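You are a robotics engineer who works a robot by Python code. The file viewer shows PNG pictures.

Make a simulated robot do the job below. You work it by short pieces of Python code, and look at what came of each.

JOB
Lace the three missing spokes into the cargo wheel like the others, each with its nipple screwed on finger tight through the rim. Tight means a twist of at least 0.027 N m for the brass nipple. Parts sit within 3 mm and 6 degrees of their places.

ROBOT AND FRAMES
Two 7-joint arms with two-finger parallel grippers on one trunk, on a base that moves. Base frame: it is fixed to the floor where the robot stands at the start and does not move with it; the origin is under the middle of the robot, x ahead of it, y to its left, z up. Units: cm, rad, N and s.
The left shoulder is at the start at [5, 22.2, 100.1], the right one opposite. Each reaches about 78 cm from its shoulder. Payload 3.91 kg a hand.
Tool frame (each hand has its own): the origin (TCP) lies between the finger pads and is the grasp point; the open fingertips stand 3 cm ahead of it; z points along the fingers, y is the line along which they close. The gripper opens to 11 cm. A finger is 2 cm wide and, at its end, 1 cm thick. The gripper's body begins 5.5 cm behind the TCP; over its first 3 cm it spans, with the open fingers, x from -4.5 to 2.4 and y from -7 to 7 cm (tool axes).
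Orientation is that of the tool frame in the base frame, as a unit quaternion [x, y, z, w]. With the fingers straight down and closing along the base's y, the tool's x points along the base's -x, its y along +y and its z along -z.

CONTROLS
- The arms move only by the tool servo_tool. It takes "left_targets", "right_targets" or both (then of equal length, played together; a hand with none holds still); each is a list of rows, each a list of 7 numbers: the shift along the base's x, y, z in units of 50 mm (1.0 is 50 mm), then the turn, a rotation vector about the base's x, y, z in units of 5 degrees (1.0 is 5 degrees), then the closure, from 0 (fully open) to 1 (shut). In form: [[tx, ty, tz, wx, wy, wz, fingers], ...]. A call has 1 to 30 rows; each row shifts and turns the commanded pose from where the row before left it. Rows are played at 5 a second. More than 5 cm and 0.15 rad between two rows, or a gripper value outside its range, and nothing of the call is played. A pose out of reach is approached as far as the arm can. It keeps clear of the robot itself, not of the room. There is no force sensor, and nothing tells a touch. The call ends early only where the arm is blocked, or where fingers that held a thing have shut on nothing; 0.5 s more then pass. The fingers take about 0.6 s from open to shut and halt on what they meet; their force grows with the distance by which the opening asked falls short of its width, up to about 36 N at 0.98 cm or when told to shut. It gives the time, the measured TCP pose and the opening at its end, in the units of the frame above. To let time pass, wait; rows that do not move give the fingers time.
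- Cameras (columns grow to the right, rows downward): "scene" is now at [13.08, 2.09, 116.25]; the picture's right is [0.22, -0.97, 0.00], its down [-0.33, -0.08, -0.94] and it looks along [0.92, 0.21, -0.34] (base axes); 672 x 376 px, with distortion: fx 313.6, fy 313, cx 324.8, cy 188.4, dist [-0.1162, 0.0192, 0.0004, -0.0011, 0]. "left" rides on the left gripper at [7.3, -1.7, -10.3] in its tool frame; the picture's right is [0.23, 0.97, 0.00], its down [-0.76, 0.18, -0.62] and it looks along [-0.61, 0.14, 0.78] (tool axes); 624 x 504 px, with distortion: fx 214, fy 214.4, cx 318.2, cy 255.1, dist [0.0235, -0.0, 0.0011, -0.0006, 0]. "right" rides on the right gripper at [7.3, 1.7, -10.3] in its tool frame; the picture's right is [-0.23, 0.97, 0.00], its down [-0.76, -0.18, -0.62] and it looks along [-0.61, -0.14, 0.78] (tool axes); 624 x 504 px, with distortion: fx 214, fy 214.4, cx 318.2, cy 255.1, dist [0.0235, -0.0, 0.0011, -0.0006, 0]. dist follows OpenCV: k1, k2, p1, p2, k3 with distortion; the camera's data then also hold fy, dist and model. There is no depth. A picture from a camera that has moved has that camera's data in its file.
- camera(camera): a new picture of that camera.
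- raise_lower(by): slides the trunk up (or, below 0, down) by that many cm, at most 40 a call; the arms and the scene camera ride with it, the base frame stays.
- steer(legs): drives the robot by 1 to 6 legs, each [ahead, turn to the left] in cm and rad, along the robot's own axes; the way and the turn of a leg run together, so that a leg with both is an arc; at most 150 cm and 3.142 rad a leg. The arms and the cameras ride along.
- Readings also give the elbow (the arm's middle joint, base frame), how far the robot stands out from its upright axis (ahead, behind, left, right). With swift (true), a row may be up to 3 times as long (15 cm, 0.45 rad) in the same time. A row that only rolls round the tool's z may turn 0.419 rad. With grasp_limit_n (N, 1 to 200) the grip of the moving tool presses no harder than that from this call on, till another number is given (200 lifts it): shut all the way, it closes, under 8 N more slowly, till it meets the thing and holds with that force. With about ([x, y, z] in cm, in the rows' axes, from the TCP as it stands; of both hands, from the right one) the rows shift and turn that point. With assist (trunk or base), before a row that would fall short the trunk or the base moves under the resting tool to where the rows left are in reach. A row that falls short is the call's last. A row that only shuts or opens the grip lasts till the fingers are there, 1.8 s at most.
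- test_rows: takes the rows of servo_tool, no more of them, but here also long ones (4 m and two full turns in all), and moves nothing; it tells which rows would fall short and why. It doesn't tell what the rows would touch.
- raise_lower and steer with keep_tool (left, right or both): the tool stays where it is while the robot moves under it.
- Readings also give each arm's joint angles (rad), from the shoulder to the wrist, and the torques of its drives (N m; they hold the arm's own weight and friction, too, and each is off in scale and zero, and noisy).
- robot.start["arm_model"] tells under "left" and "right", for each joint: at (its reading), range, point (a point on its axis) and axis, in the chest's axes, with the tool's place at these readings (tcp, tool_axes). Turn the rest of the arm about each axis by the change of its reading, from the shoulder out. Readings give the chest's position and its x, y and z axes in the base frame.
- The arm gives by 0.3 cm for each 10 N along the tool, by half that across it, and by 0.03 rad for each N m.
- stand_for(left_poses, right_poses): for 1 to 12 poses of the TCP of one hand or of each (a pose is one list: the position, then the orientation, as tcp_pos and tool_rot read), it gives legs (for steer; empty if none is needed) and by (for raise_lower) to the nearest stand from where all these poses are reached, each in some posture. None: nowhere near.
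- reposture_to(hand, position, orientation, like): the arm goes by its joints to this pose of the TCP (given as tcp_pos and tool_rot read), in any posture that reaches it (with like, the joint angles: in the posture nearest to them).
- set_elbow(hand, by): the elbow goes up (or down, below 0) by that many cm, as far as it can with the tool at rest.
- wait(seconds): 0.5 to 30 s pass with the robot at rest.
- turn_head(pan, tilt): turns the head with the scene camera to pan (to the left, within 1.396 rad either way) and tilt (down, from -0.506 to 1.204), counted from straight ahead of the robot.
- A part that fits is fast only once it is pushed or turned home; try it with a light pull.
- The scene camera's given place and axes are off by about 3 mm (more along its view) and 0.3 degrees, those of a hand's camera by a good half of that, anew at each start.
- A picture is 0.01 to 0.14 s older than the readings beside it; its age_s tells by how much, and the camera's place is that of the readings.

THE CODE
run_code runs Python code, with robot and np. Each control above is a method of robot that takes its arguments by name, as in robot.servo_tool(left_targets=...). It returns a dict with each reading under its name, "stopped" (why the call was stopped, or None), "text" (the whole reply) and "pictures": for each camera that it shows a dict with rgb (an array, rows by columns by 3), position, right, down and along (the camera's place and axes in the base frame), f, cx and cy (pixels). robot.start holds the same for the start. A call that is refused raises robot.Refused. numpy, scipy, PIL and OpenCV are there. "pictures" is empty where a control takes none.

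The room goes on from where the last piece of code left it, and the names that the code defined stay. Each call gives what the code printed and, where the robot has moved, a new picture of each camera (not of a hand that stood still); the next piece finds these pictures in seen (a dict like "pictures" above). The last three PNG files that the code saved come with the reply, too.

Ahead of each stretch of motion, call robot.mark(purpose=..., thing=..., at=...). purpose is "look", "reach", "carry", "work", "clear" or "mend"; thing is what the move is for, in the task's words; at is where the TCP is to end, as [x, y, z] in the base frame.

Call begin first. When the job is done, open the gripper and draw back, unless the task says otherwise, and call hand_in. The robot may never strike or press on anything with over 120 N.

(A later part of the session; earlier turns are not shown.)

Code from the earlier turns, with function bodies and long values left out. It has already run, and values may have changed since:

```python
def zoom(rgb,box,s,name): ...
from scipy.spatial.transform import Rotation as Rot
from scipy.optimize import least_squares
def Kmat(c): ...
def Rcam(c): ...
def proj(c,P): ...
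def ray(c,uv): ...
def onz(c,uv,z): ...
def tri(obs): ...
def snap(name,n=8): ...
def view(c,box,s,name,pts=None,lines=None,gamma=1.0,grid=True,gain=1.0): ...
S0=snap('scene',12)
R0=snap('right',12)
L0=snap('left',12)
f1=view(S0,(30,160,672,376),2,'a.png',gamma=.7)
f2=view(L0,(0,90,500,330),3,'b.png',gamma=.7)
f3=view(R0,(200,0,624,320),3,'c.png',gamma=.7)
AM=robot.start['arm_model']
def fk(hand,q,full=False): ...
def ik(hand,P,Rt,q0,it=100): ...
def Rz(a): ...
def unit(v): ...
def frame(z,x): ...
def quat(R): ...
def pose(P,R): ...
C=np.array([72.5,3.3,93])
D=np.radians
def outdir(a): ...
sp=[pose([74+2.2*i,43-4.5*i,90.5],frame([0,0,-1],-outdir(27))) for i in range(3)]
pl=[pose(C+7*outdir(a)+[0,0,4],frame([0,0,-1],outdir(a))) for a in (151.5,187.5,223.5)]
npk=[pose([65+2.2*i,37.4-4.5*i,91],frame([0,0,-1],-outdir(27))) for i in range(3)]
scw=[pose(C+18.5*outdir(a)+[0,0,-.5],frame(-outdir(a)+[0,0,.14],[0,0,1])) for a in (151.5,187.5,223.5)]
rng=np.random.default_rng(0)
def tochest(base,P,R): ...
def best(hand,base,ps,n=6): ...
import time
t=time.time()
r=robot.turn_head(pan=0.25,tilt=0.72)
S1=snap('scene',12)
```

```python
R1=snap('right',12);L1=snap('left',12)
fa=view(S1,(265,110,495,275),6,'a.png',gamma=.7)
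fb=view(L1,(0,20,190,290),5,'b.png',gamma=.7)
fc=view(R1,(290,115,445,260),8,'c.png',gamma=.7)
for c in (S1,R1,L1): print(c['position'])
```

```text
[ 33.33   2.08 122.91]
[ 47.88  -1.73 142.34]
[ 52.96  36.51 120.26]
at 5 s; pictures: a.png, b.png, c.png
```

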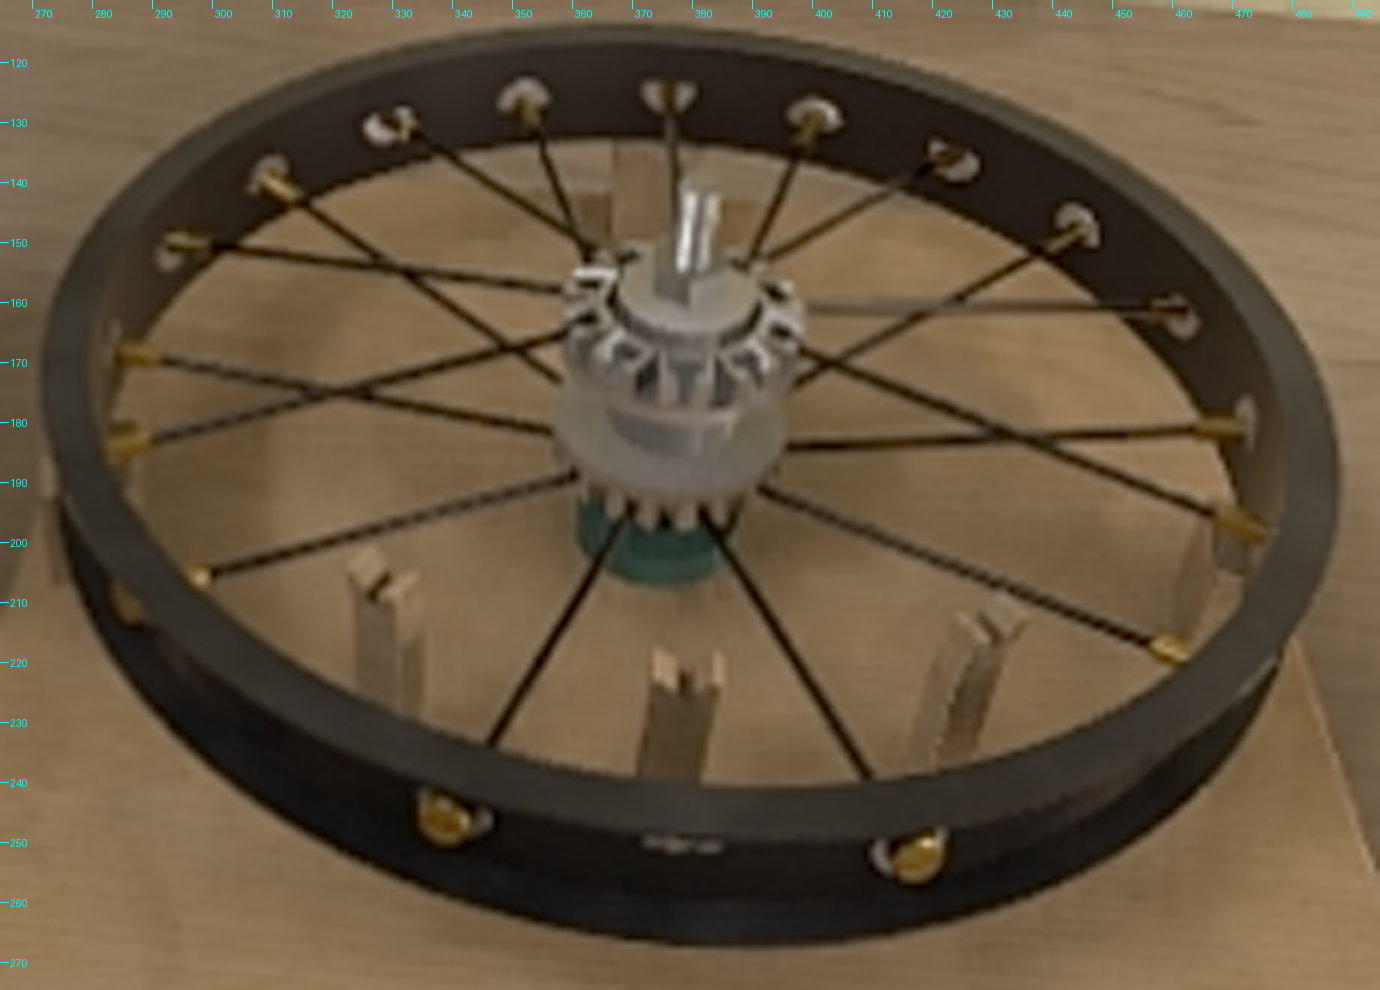

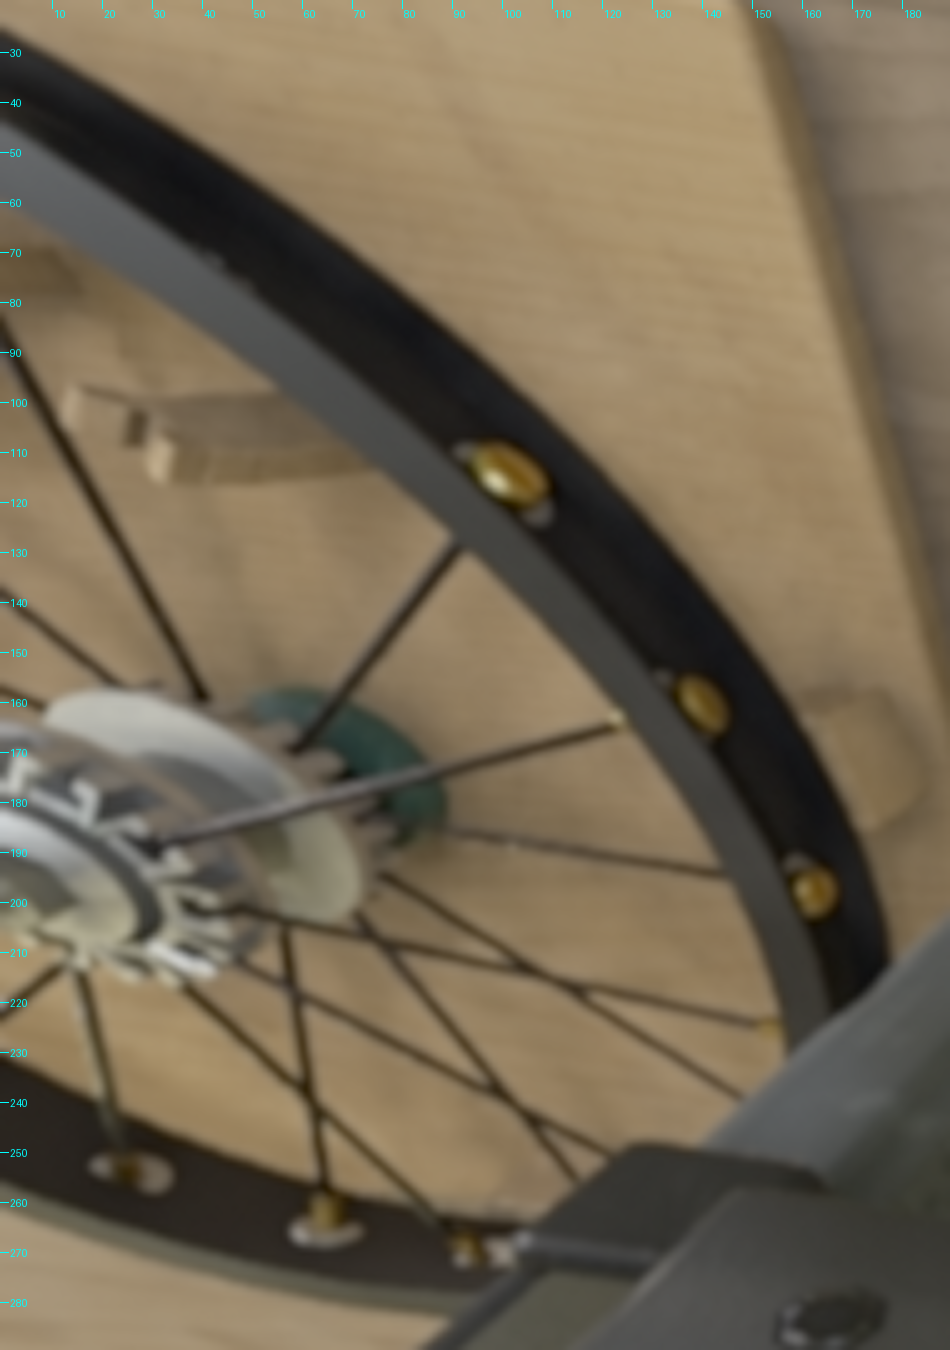

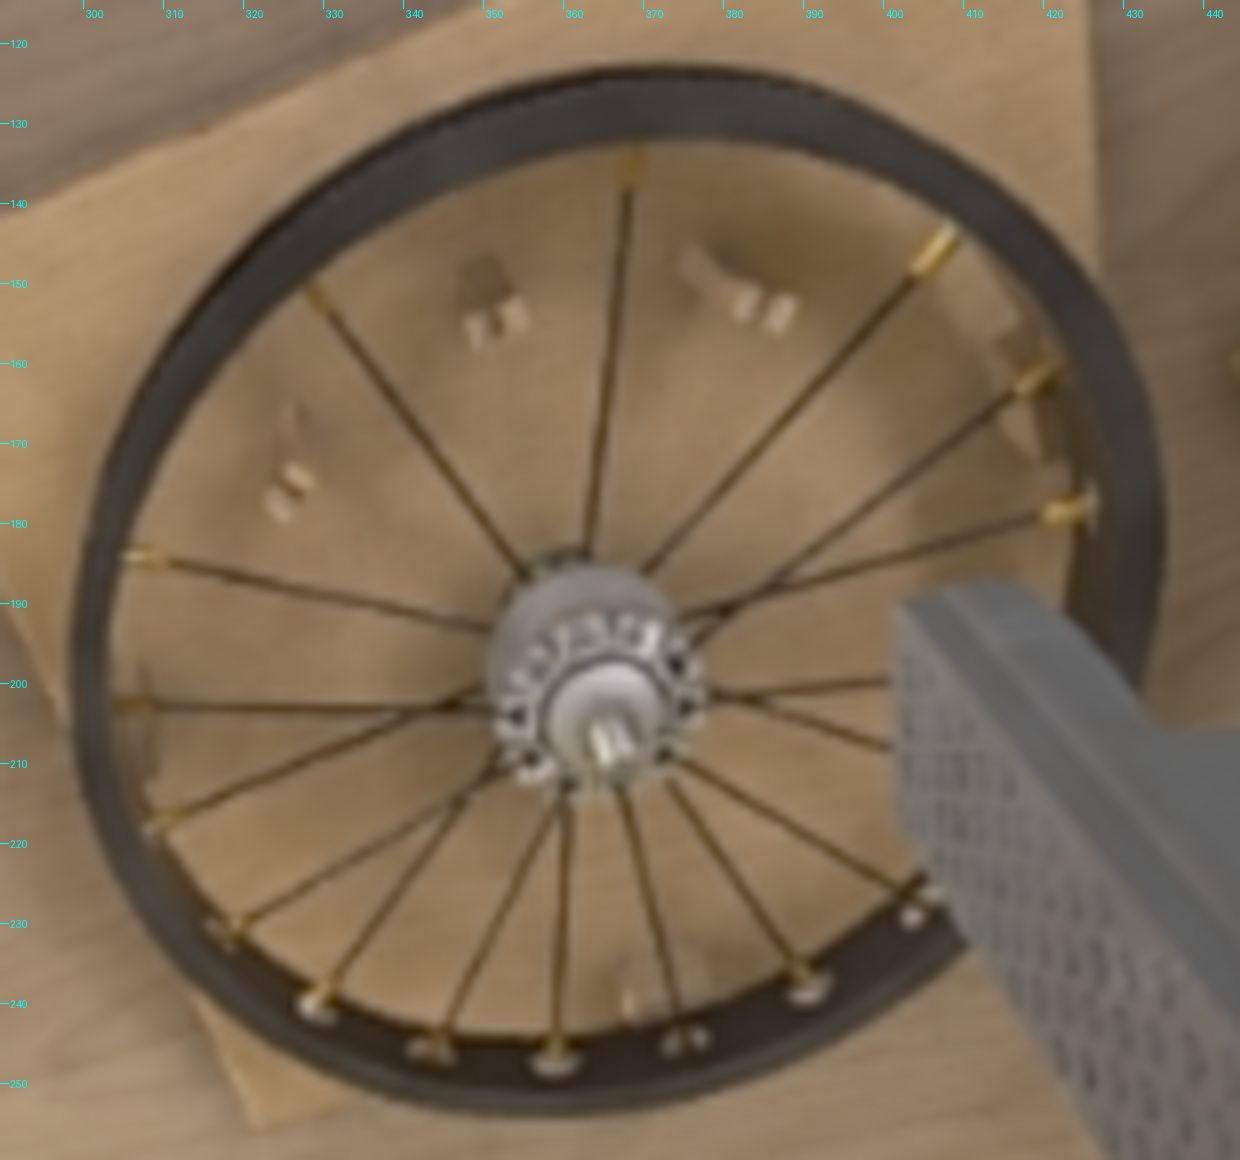

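```python
print('axle top',tri([(S1,fa(700,192)),(R1,fc(620,757)),(S0,(385.6,172.3))]))
print('guideL',tri([(S1,fa(379,586)),(R1,fc(762,308)),(L1,fb(134,428))]))
print('guideM',tri([(S1,fa(686,680)),(R1,fc(496,322))]))
print('guideR',tri([(S1,fa(989,625)),(R1,fc(290,492))]))
print('head',tri([(S1,fa(588,316)),(R1,fc(677,663)),(L1,fb(150,850))]))
print('nip end',tri([(S1,fa(148,438)),(R1,fc(1017,390)),(L1,fb(608,722))]))
print('far hole',tri([(S1,fa(668,95)),(R1,fc(432,1047)),(L1,fb(130,1170))]))
def spk(W,k,r):
    a=D(W['ph']+18*k); r=np.atleast_1d(r).astype(float)
    z=W['zu']+W['su']*(15-r) if k%2==0 else W['zl']-W['sl']*(15-r)
    return np.stack([W['cx']+r*np.cos(a),W['cy']+r*np.sin(a),z],1)
def circ(W,r,z,a=np.linspace(0,360,121)):
    a=np.atleast_1d(a);return np.stack([W['cx']+r*np.cos(D(a)),W['cy']+r*np.sin(D(a)),z+0*a],1)
W=dict(cx=72.7,cy=3.3,ph=187.5,zu=92.8,su=.2,zl=92.3,sl=.2,zt=94.3,zb=90.8,ro=15.9,ri=14.5)
KS=[k for k in range(20) if k not in (0,2,18)]
def wl(W): return [spk(W,k,np.linspace(2.5,14.5,10)) for k in range(20)]+[circ(W,W['ro'],W['zt']),circ(W,W['ri'],W['zt']),circ(W,W['ro'],W['zb']),circ(W,W['ri'],W['zb'])]
view(S1,(265,110,495,275),6,'a.png',gamma=.7,lines=wl(W))
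view(L1,(0,20,190,290),5,'b.png',gamma=.7,lines=wl(W))
view(R1,(290,115,445,260),8,'c.png',gamma=.7,lines=wl(W))
```

```text
axle top (array([71.37,  3.68, 99.02]), [array([-0.7, -0.4]), array([-1.1,  0.1]), array([-0.7, -0.1])])
guideL (array([61.92,  9.12, 93.84]), [array([-1.2, -0.6]), array([-1.1, -1.2]), array([1.1, 3.1])])
guideM (array([60.93,  2.29, 93.66]), [array([-1.9, -0.7]), array([-1.2,  0.1])])
guideR (array([63.87, -3.92, 93.95]), [array([-2. , -0.8]), array([-1.2, -0. ])])
head (array([70.71,  6.07, 95.29]), [array([-1.5,  0.4]), array([-0.9, -0.3]), array([-0.7,  1.7])])
nip end (array([65.8 , 15.8 , 93.55]), [array([-0.8, -0.7]), array([-0.9, -0.7]), array([0.5, 1.3])])
far hole (array([81.03,  1.27, 96.29]), [array([23.5,  1.4]), array([14.7, -5.8]), array([-2.6,  3. ])])
at 5 s; pictures: a.png, b.png, c.png
```

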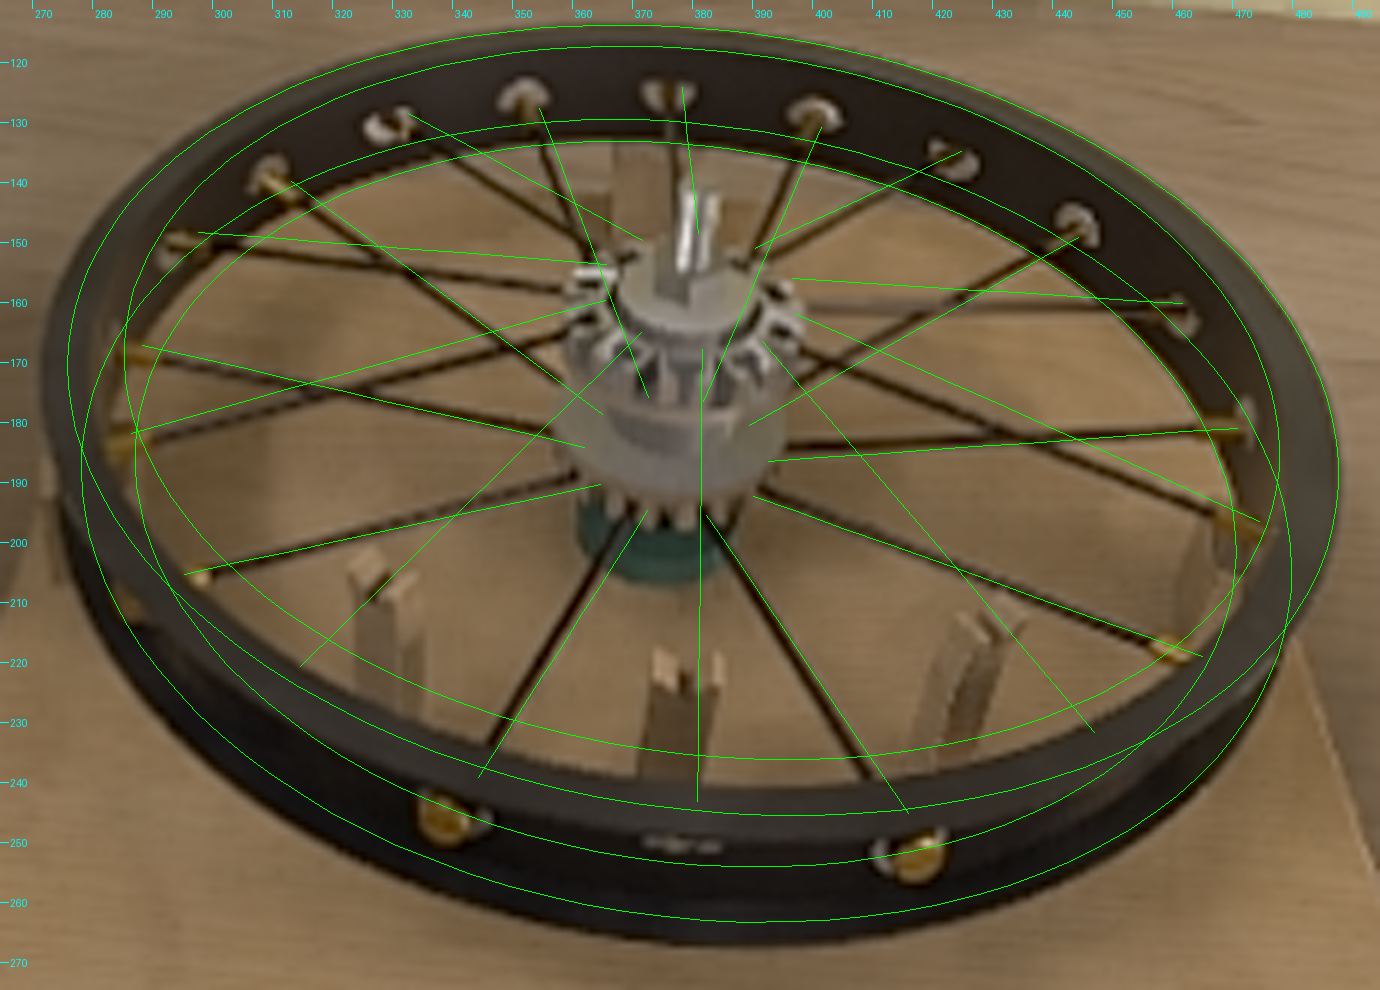

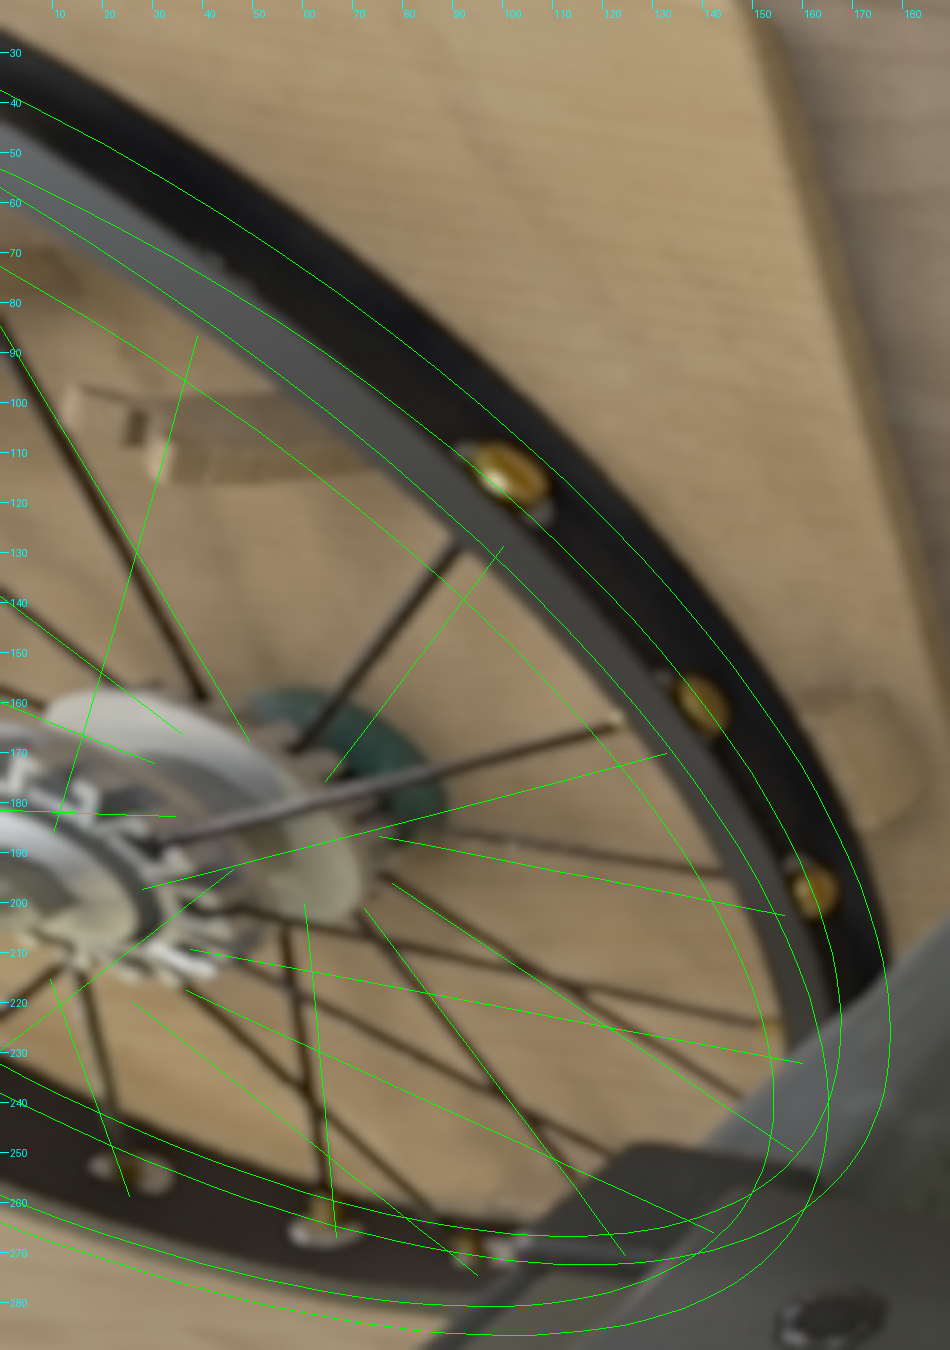

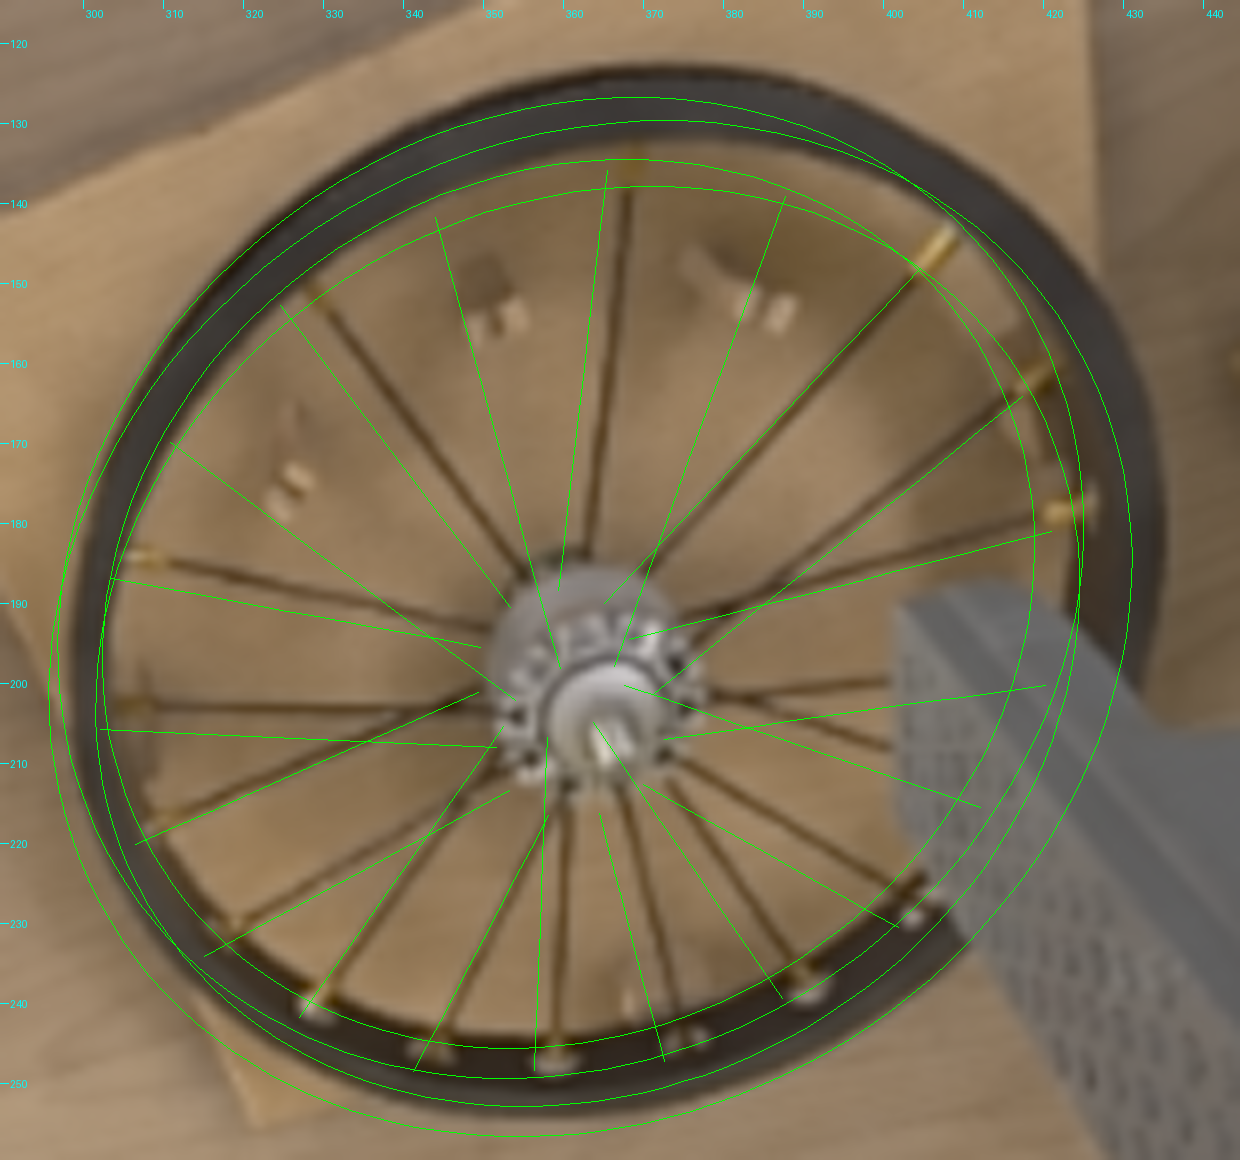

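```python
from scipy.ndimage import map_coordinates
V=dict(S0=S0,R0=R0,L0=L0,S1=S1,R1=R1,L1=L1)
MC={k:np.zeros(6) for k in 'SRL'}; VC={}
def corr(c,m,v=None):
    m=np.array(m)+(0 if v is None else v)
    R=Rcam(c); d=dict(c); d['position']=c['position']+m[:3]@R
    R2=Rot.from_rotvec(D(m[3:])).as_matrix().T@R
    d['right'],d['down'],d['along']=R2; return d
def cc(n): return corr(V[n],MC[n[0]],VC.get(n))
def curve(W,cid,t):
    if cid[0]=='s': return spk(W,cid[1],t)
    return circ(W,W[cid[1]],W[cid[2]],t)
CO={}  # view -> list of (cid,t,uv,sigma)
PO={}  # point name -> list of (view,uv,sigma)
PX={}
def nearest_t(c,cid,uv):
    ts=np.linspace(1,17,321) if cid[0]=='s' else np.linspace(0,360,1441)
    p=proj(c,curve(W,cid,ts)); uv=np.atleast_2d(uv)
    return ts[np.argmin(((p[None]-uv[:,None])**2).sum(2),1)]
def addc(v,cid,uvs,sig=.5):
    uvs=np.array(uvs);CO.setdefault(v,[]).append([cid,nearest_t(cc(v),cid,uvs),uvs,sig])
EXTRA=[]
def solve(free=None,verbose=True):
    global W
    wk=free or list(W.keys()); vs=sorted(set(CO)|{o[0] for p in PO.values() for o in p}); pn=list(PO)
    for p in pn:
        if p not in PX: PX[p]=tri([(cc(o[0]),o[1]) for o in PO[p]])[0]
    for rep in range(2):
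        prep={}
        for v in CO:
            c=cc(v);prep[v]=[]
            for cid,t,uv,s in CO[v]:
                t=nearest_t(c,cid,uv); d=proj(c,curve(W,cid,t+.01))-proj(c,curve(W,cid,t)); d/=np.linalg.norm(d,axis=1,keepdims=True)
                prep[v].append((cid,t,uv,np.c_[-d[:,1],d[:,0]],s))
        x0=np.r_[[W[k] for k in wk],MC['S'],MC['R'],MC['L'],np.concatenate([VC.get(v,np.zeros(6)) for v in vs]),np.concatenate([PX[p] for p in pn]) if pn else []]
        def un(x):
            w=dict(W);w.update(zip(wk,x));i=len(wk)
            mc={k:x[i+6*j:i+6*j+6] for j,k in enumerate('SRL')};i+=18
            vc={v:x[i+6*j:i+6*j+6] for j,v in enumerate(vs)};i+=6*len(vs)
            return w,mc,vc,{p:x[i+3*j:i+3*j+3] for j,p in enumerate(pn)}
        def res(x,rep=False):
            w,mc,vc,px=un(x);out=[];cs={v:corr(V[v],mc[v[0]],vc[v]) for v in vs}
            for v in prep:
                if not prep[v]: continue
                P=np.vstack([curve(w,o[0],o[1]) for o in prep[v]])
                e=((proj(cs[v],P)-np.vstack([o[2] for o in prep[v]]))*np.vstack([o[3] for o in prep[v]])).sum(1)
                if rep: print(v,len(e),'rms',np.sqrt((e**2).mean()).round(2),'med',np.median(abs(e)).round(2),vc[v])
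                out.append(e/np.concatenate([np.full(len(o[1]),o[4]) for o in prep[v]]))
            for p in pn:
                for v,uv,s in PO[p]: out.append((proj(cs[v],px[p])[0]-uv)/s)
            for f in EXTRA: out.append(f(w,mc,cs))
            o=np.concatenate(out);o=np.sign(o)*np.sqrt(2*np.log1p(o*o/2))
            pr=[mc['S']/[.25,.25,.4,.3,.3,.3],mc['R']/[.15,.15,.25,.17,.17,.17],mc['L']/[.15,.15,.25,.17,.17,.17]]+[vc[v]/[.04,.04,.04,.06,.06,.06] for v in vs]
            return np.r_[o,np.concatenate(pr)]
        r=least_squares(res,x0,max_nfev=15)
        w,mc,vc,px=un(r.x);W=w;MC.update(mc);VC.update(vc);PX.update(px)
    if verbose:
        res(r.x,True);sd=np.sqrt(np.diag(np.linalg.pinv(r.jac.T@r.jac)))
        print({k:(round(float(W[k]),3),round(float(s),3)) for k,s in zip(wk,sd)});print(MC)
W.update(cx=71.6,cy=3.6,zu=93.1,zl=92.6,zt=94.7,zb=91.1)
for k,ps in {16:[(170,435),(550,338)],14:[(230,250),(550,290)],12:[(440,140),(580,242)],10:[(672,130),(676,190)],8:[(920,175),(780,258)],6:[(1140,309),(820,309)],4:[(1200,510),(810,352)],17:[(230,571),(565,479)],19:[(497,737),(620,527)],1:[(862,765),(715,527)],3:[(1140,641),(770,493)],5:[(1180,430),(800,446)],15:[(170,360),(545,431)]}.items(): addc('S1',('s',k),[fa(*p) for p in ps])
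for k,ps in {19:[(626,200),(587,540)],1:[(340,325),(515,565)],3:[(180,564),(480,628)],17:[(900,288),(660,560)],16:[(1000,402),(760,592)],4:[(170,707),(380,709)],15:[(1030,521),(830,575)],9:[(556,1020),(565,850)],11:[(790,960),(680,795)],12:[(890,888),(700,768)]}.items(): addc('R1',('s',k),[fc(*p) for p in ps]) if k not in (9,11,12) else None
for k,ps in {19:[(20,355),(200,688)],17:[(455,550),(310,735)],16:[(590,727),(200,838)],14:[(740,1020),(380,940)],15:[(720,875),(470,835)]}.items(): addc('L1',('s',k),[fb(*p) for p in ps])
PO['axle']=[('S1',fa(700,192),1),('R1',fc(620,757),1),('S0',np.array((385.6,172.3)),1)]
PO['gL']=[('S1',fa(379,586),.7),('R1',fc(762,308),.7),('L1',fb(134,428),.7)]
PO['bR']=[('S0',np.array([499.4,276.7]),.7),('R0',np.array([295,247.2]),.7),('S1',np.array([507.5,301]),1.5),('R1',np.array([273.5,151.5]),1.5)]
solve(['cx','cy','ph','zu','su','zl','sl'])
view(cc('S1'),(265,110,495,275),6,'a.png',gamma=.7,lines=wl(W))
view(cc('L1'),(0,20,190,290),5,'b.png',gamma=.7,lines=wl(W))
view(cc('R1'),(290,115,445,260),8,'c.png',gamma=.7,lines=wl(W))
```

```text
S1 26 rms 0.4 med 0.14 [-0.01 -0.    0.    0.   -0.01  0.  ]
R1 14 rms 0.19 med 0.17 [-0.   -0.   -0.    0.   -0.   -0.01]
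L1 10 rms 0.54 med 0.16 [-0.    0.   -0.    0.   -0.01 -0.01]
{'cx': (71.599, 0.215), 'cy': (3.939, 0.177), 'ph': (187.825, 0.203), 'zu': (93.121, 0.266), 'su': (0.149, 0.007), 'zl': (92.816, 0.28), 'sl': (0.143, 0.006)}
{'S': array([-0.16, -0.03,  0.42, -0.02, -0.19,  0.15]), 'R': array([-0.06, -0.08, -0.12,  0.1 , -0.05, -0.08]), 'L': array([-0.04,  0.07, -0.02,  0.  , -0.05, -0.07])}
at 5 s; pictures: a.png, b.png, c.png
```

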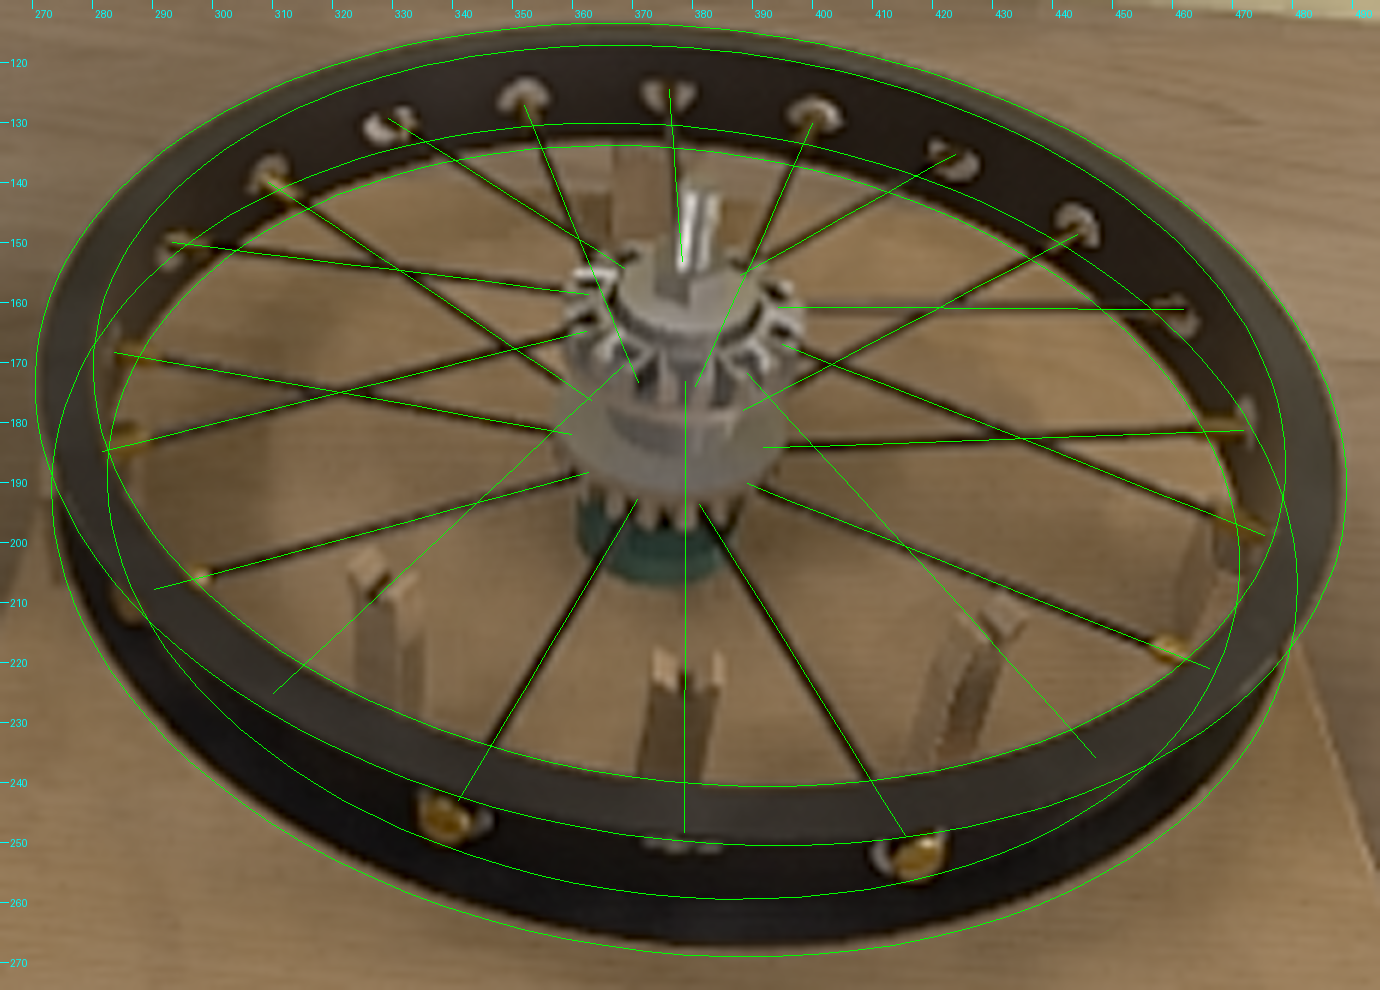

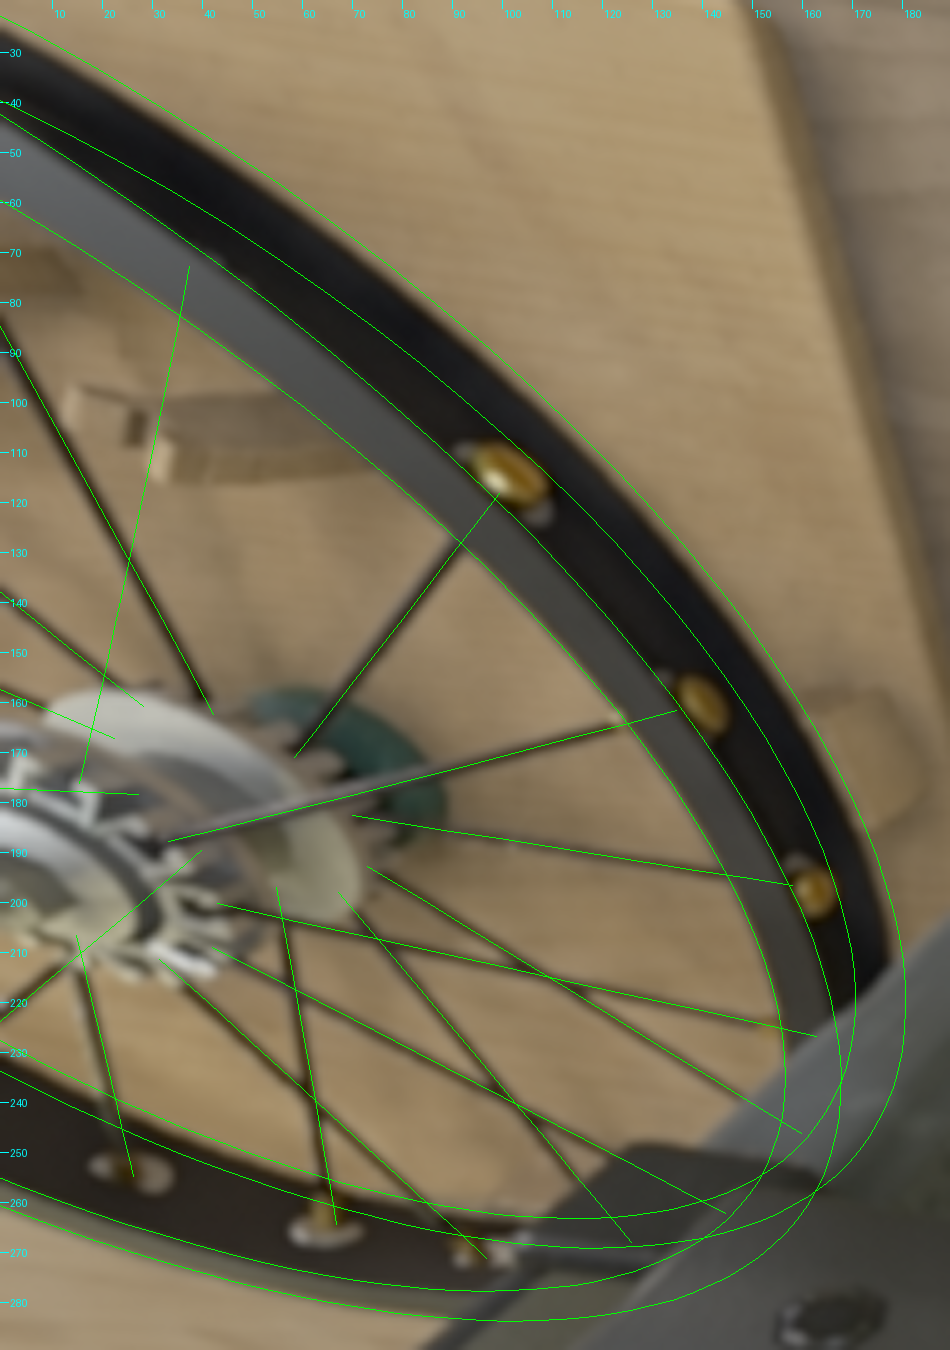

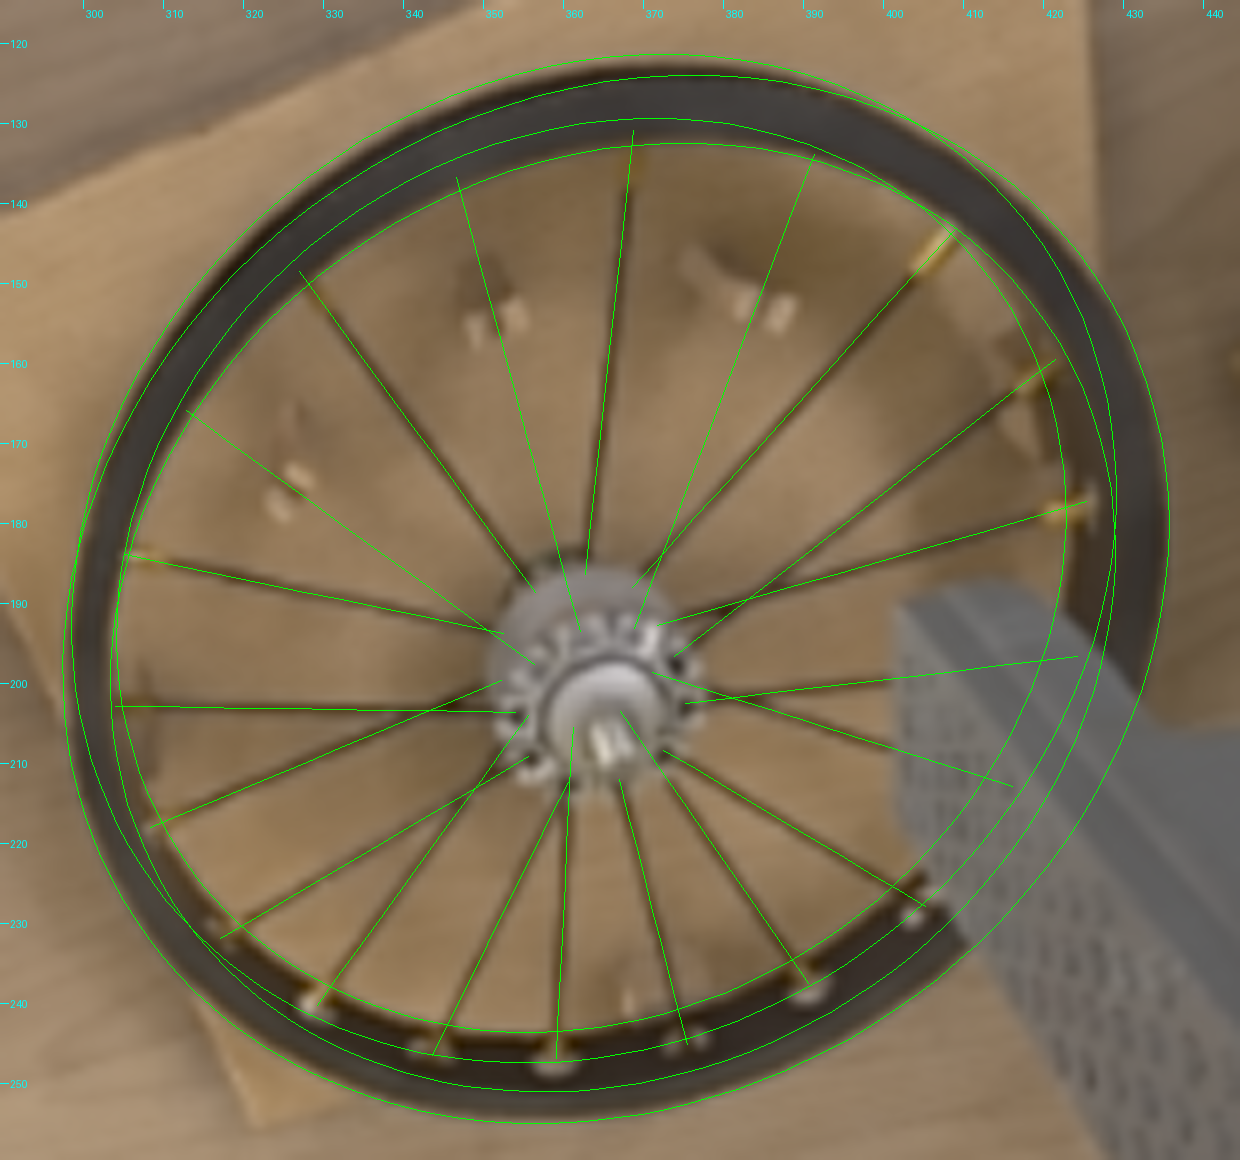

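```python
def gray(c): return c.get('rgbf',c['rgb']).astype(float).mean(2)
def prof(c,P,P2,hw):
    p=proj(c,P);d=proj(c,P2)-p;d/=np.linalg.norm(d,axis=1,keepdims=True);n=np.c_[-d[:,1],d[:,0]]
    s=np.arange(-hw,hw+.01,.25);im=c.get('rgbf',c['rgb']).astype(float)
    q=p[:,None,None]+s[None,:,None,None]*n[:,None,None]+np.array([-1,0,1])[None,None,:,None]*d[:,None,None]
    pr=np.stack([map_coordinates(im[...,i],[q[...,1],q[...,0]],order=1,cval=np.nan).mean(2) for i in range(3)],-1)
    pr[((P-c['position'])@c['along'])<.35*np.linalg.norm(P-c['position'],axis=1)]=np.nan
    return p,n,s,pr
def wood(px): return px[0]>45 and px[0]>1.3*px[2]
def ridge(c,P,P2,hw=None):
    if hw is None: hw=3+.25*c['f']/max(3,((P-c['position'])@c['along']).mean())
    p,n,s,pr=prof(c,P,P2,hw);out=[]
    for i in range(len(p)):
        if np.isnan(pr[i]).any() or not(wood(pr[i,0]) and wood(pr[i,-1])): continue
        g=pr[i,:,0];a,b=g[:3].mean(),g[-3:].mean()
        if abs(a-b)>.15*max(a,b): continue
        w=np.linspace(a,b,len(g))-g
        if w.max()<.2*a: continue
        w=np.clip(w-.25*w.max(),0,None); idx=np.where(w>0)[0]
        if len(idx)!=idx[-1]-idx[0]+1: continue
        out.append(p[i]+n[i]*(w@s/w.sum()))
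    return np.array(out)
def edge(c,P,P2,hw=3.5):
    p,n,s,pr=prof(c,P,P2,hw);out=[]
    for i in range(len(p)):
        if np.isnan(pr[i]).any(): continue
        g=pr[i,:,0];a,b=g[:3].mean(),g[-3:].mean()
        if not wood(pr[i,0] if a>b else pr[i,-1]) or min(a,b)>.5*max(a,b): continue
        w=np.gradient(g)*np.sign(b-a);w=np.clip(w-.3*w.max(),0,None)
        out.append(p[i]+n[i]*(w@s/w.sum()))
    return np.array(out)
def auto(v,ks=None,rim=True):
    c=cc(v);CO[v]=[]
    for k in (ks or KS):
        r=np.arange(3.8,13,.7);u=ridge(c,spk(W,k,r),spk(W,k,r+.01))
        if len(u)>=2: addc(v,('s',k),u,.35)
    if rim:
        a=np.arange(0,360,5.)
        for rk,zk in (('ro','zt'),('ri','zt'),('ro','zb'),('ri','zb')):
            P=circ(W,W[rk],W[zk],a); f=((c['position']-P)[:,:2]*np.c_[np.cos(D(a)),np.sin(D(a))]).sum(1)
            ok=(f>3) if (rk,zk) in (('ri','zt'),('ro','zb')) else (f<-3)
            if ok.sum()==0: continue
            u=edge(c,P[ok],circ(W,W[rk],W[zk],a[ok]+.1))
            if len(u)>=2: addc(v,('c',rk,zk),u,.6)
W.update(ro=15.7,zb=91.3,zt=94.6)
for it in range(2):
    for v in ('S0','R0','S1','R1','L1'): auto(v)
    solve(verbose=it==1)
ta=view(cc('S1'),(150,128,260,218),12,'a.png',gamma=.7)
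tb=view(cc('L1'),(228,148,355,280),10,'b.png',gamma=.7)
tc=view(cc('R1'),(440,98,548,215),10,'c.png',gamma=.7)
```

```text
S1 245 rms 0.33 med 0.08 [ 0.    0.01  0.01 -0.02 -0.01  0.03]
R1 279 rms 0.28 med 0.07 [ 0.01  0.01 -0.01 -0.03  0.02  0.  ]
L1 134 rms 0.35 med 0.09 [-0.01  0.01 -0.   -0.    0.   -0.01]
S0 131 rms 0.45 med 0.16 [-0.   -0.01 -0.    0.02  0.   -0.02]
R0 86 rms 0.11 med 0.06 [-0.01 -0.01  0.    0.03 -0.02 -0.02]
{'cx': (71.662, 0.137), 'cy': (3.951, 0.124), 'ph': (187.758, 0.104), 'zu': (93.188, 0.131), 'su': (0.148, 0.003), 'zl': (92.894, 0.135), 'sl': (0.148, 0.002), 'zt': (94.8, 0.132), 'zb': (91.272, 0.132), 'ro': (15.741, 0.045), 'ri': (14.529, 0.043)}
{'S': array([-0.16, -0.09,  0.52,  0.05, -0.14,  0.21]), 'R': array([-0.01, -0.13, -0.01,  0.02, -0.05, -0.17]), 'L': array([-0.09,  0.13, -0.01, -0.01,  0.02, -0.09])}
at 5 s; pictures: a.png, b.png, c.png
```

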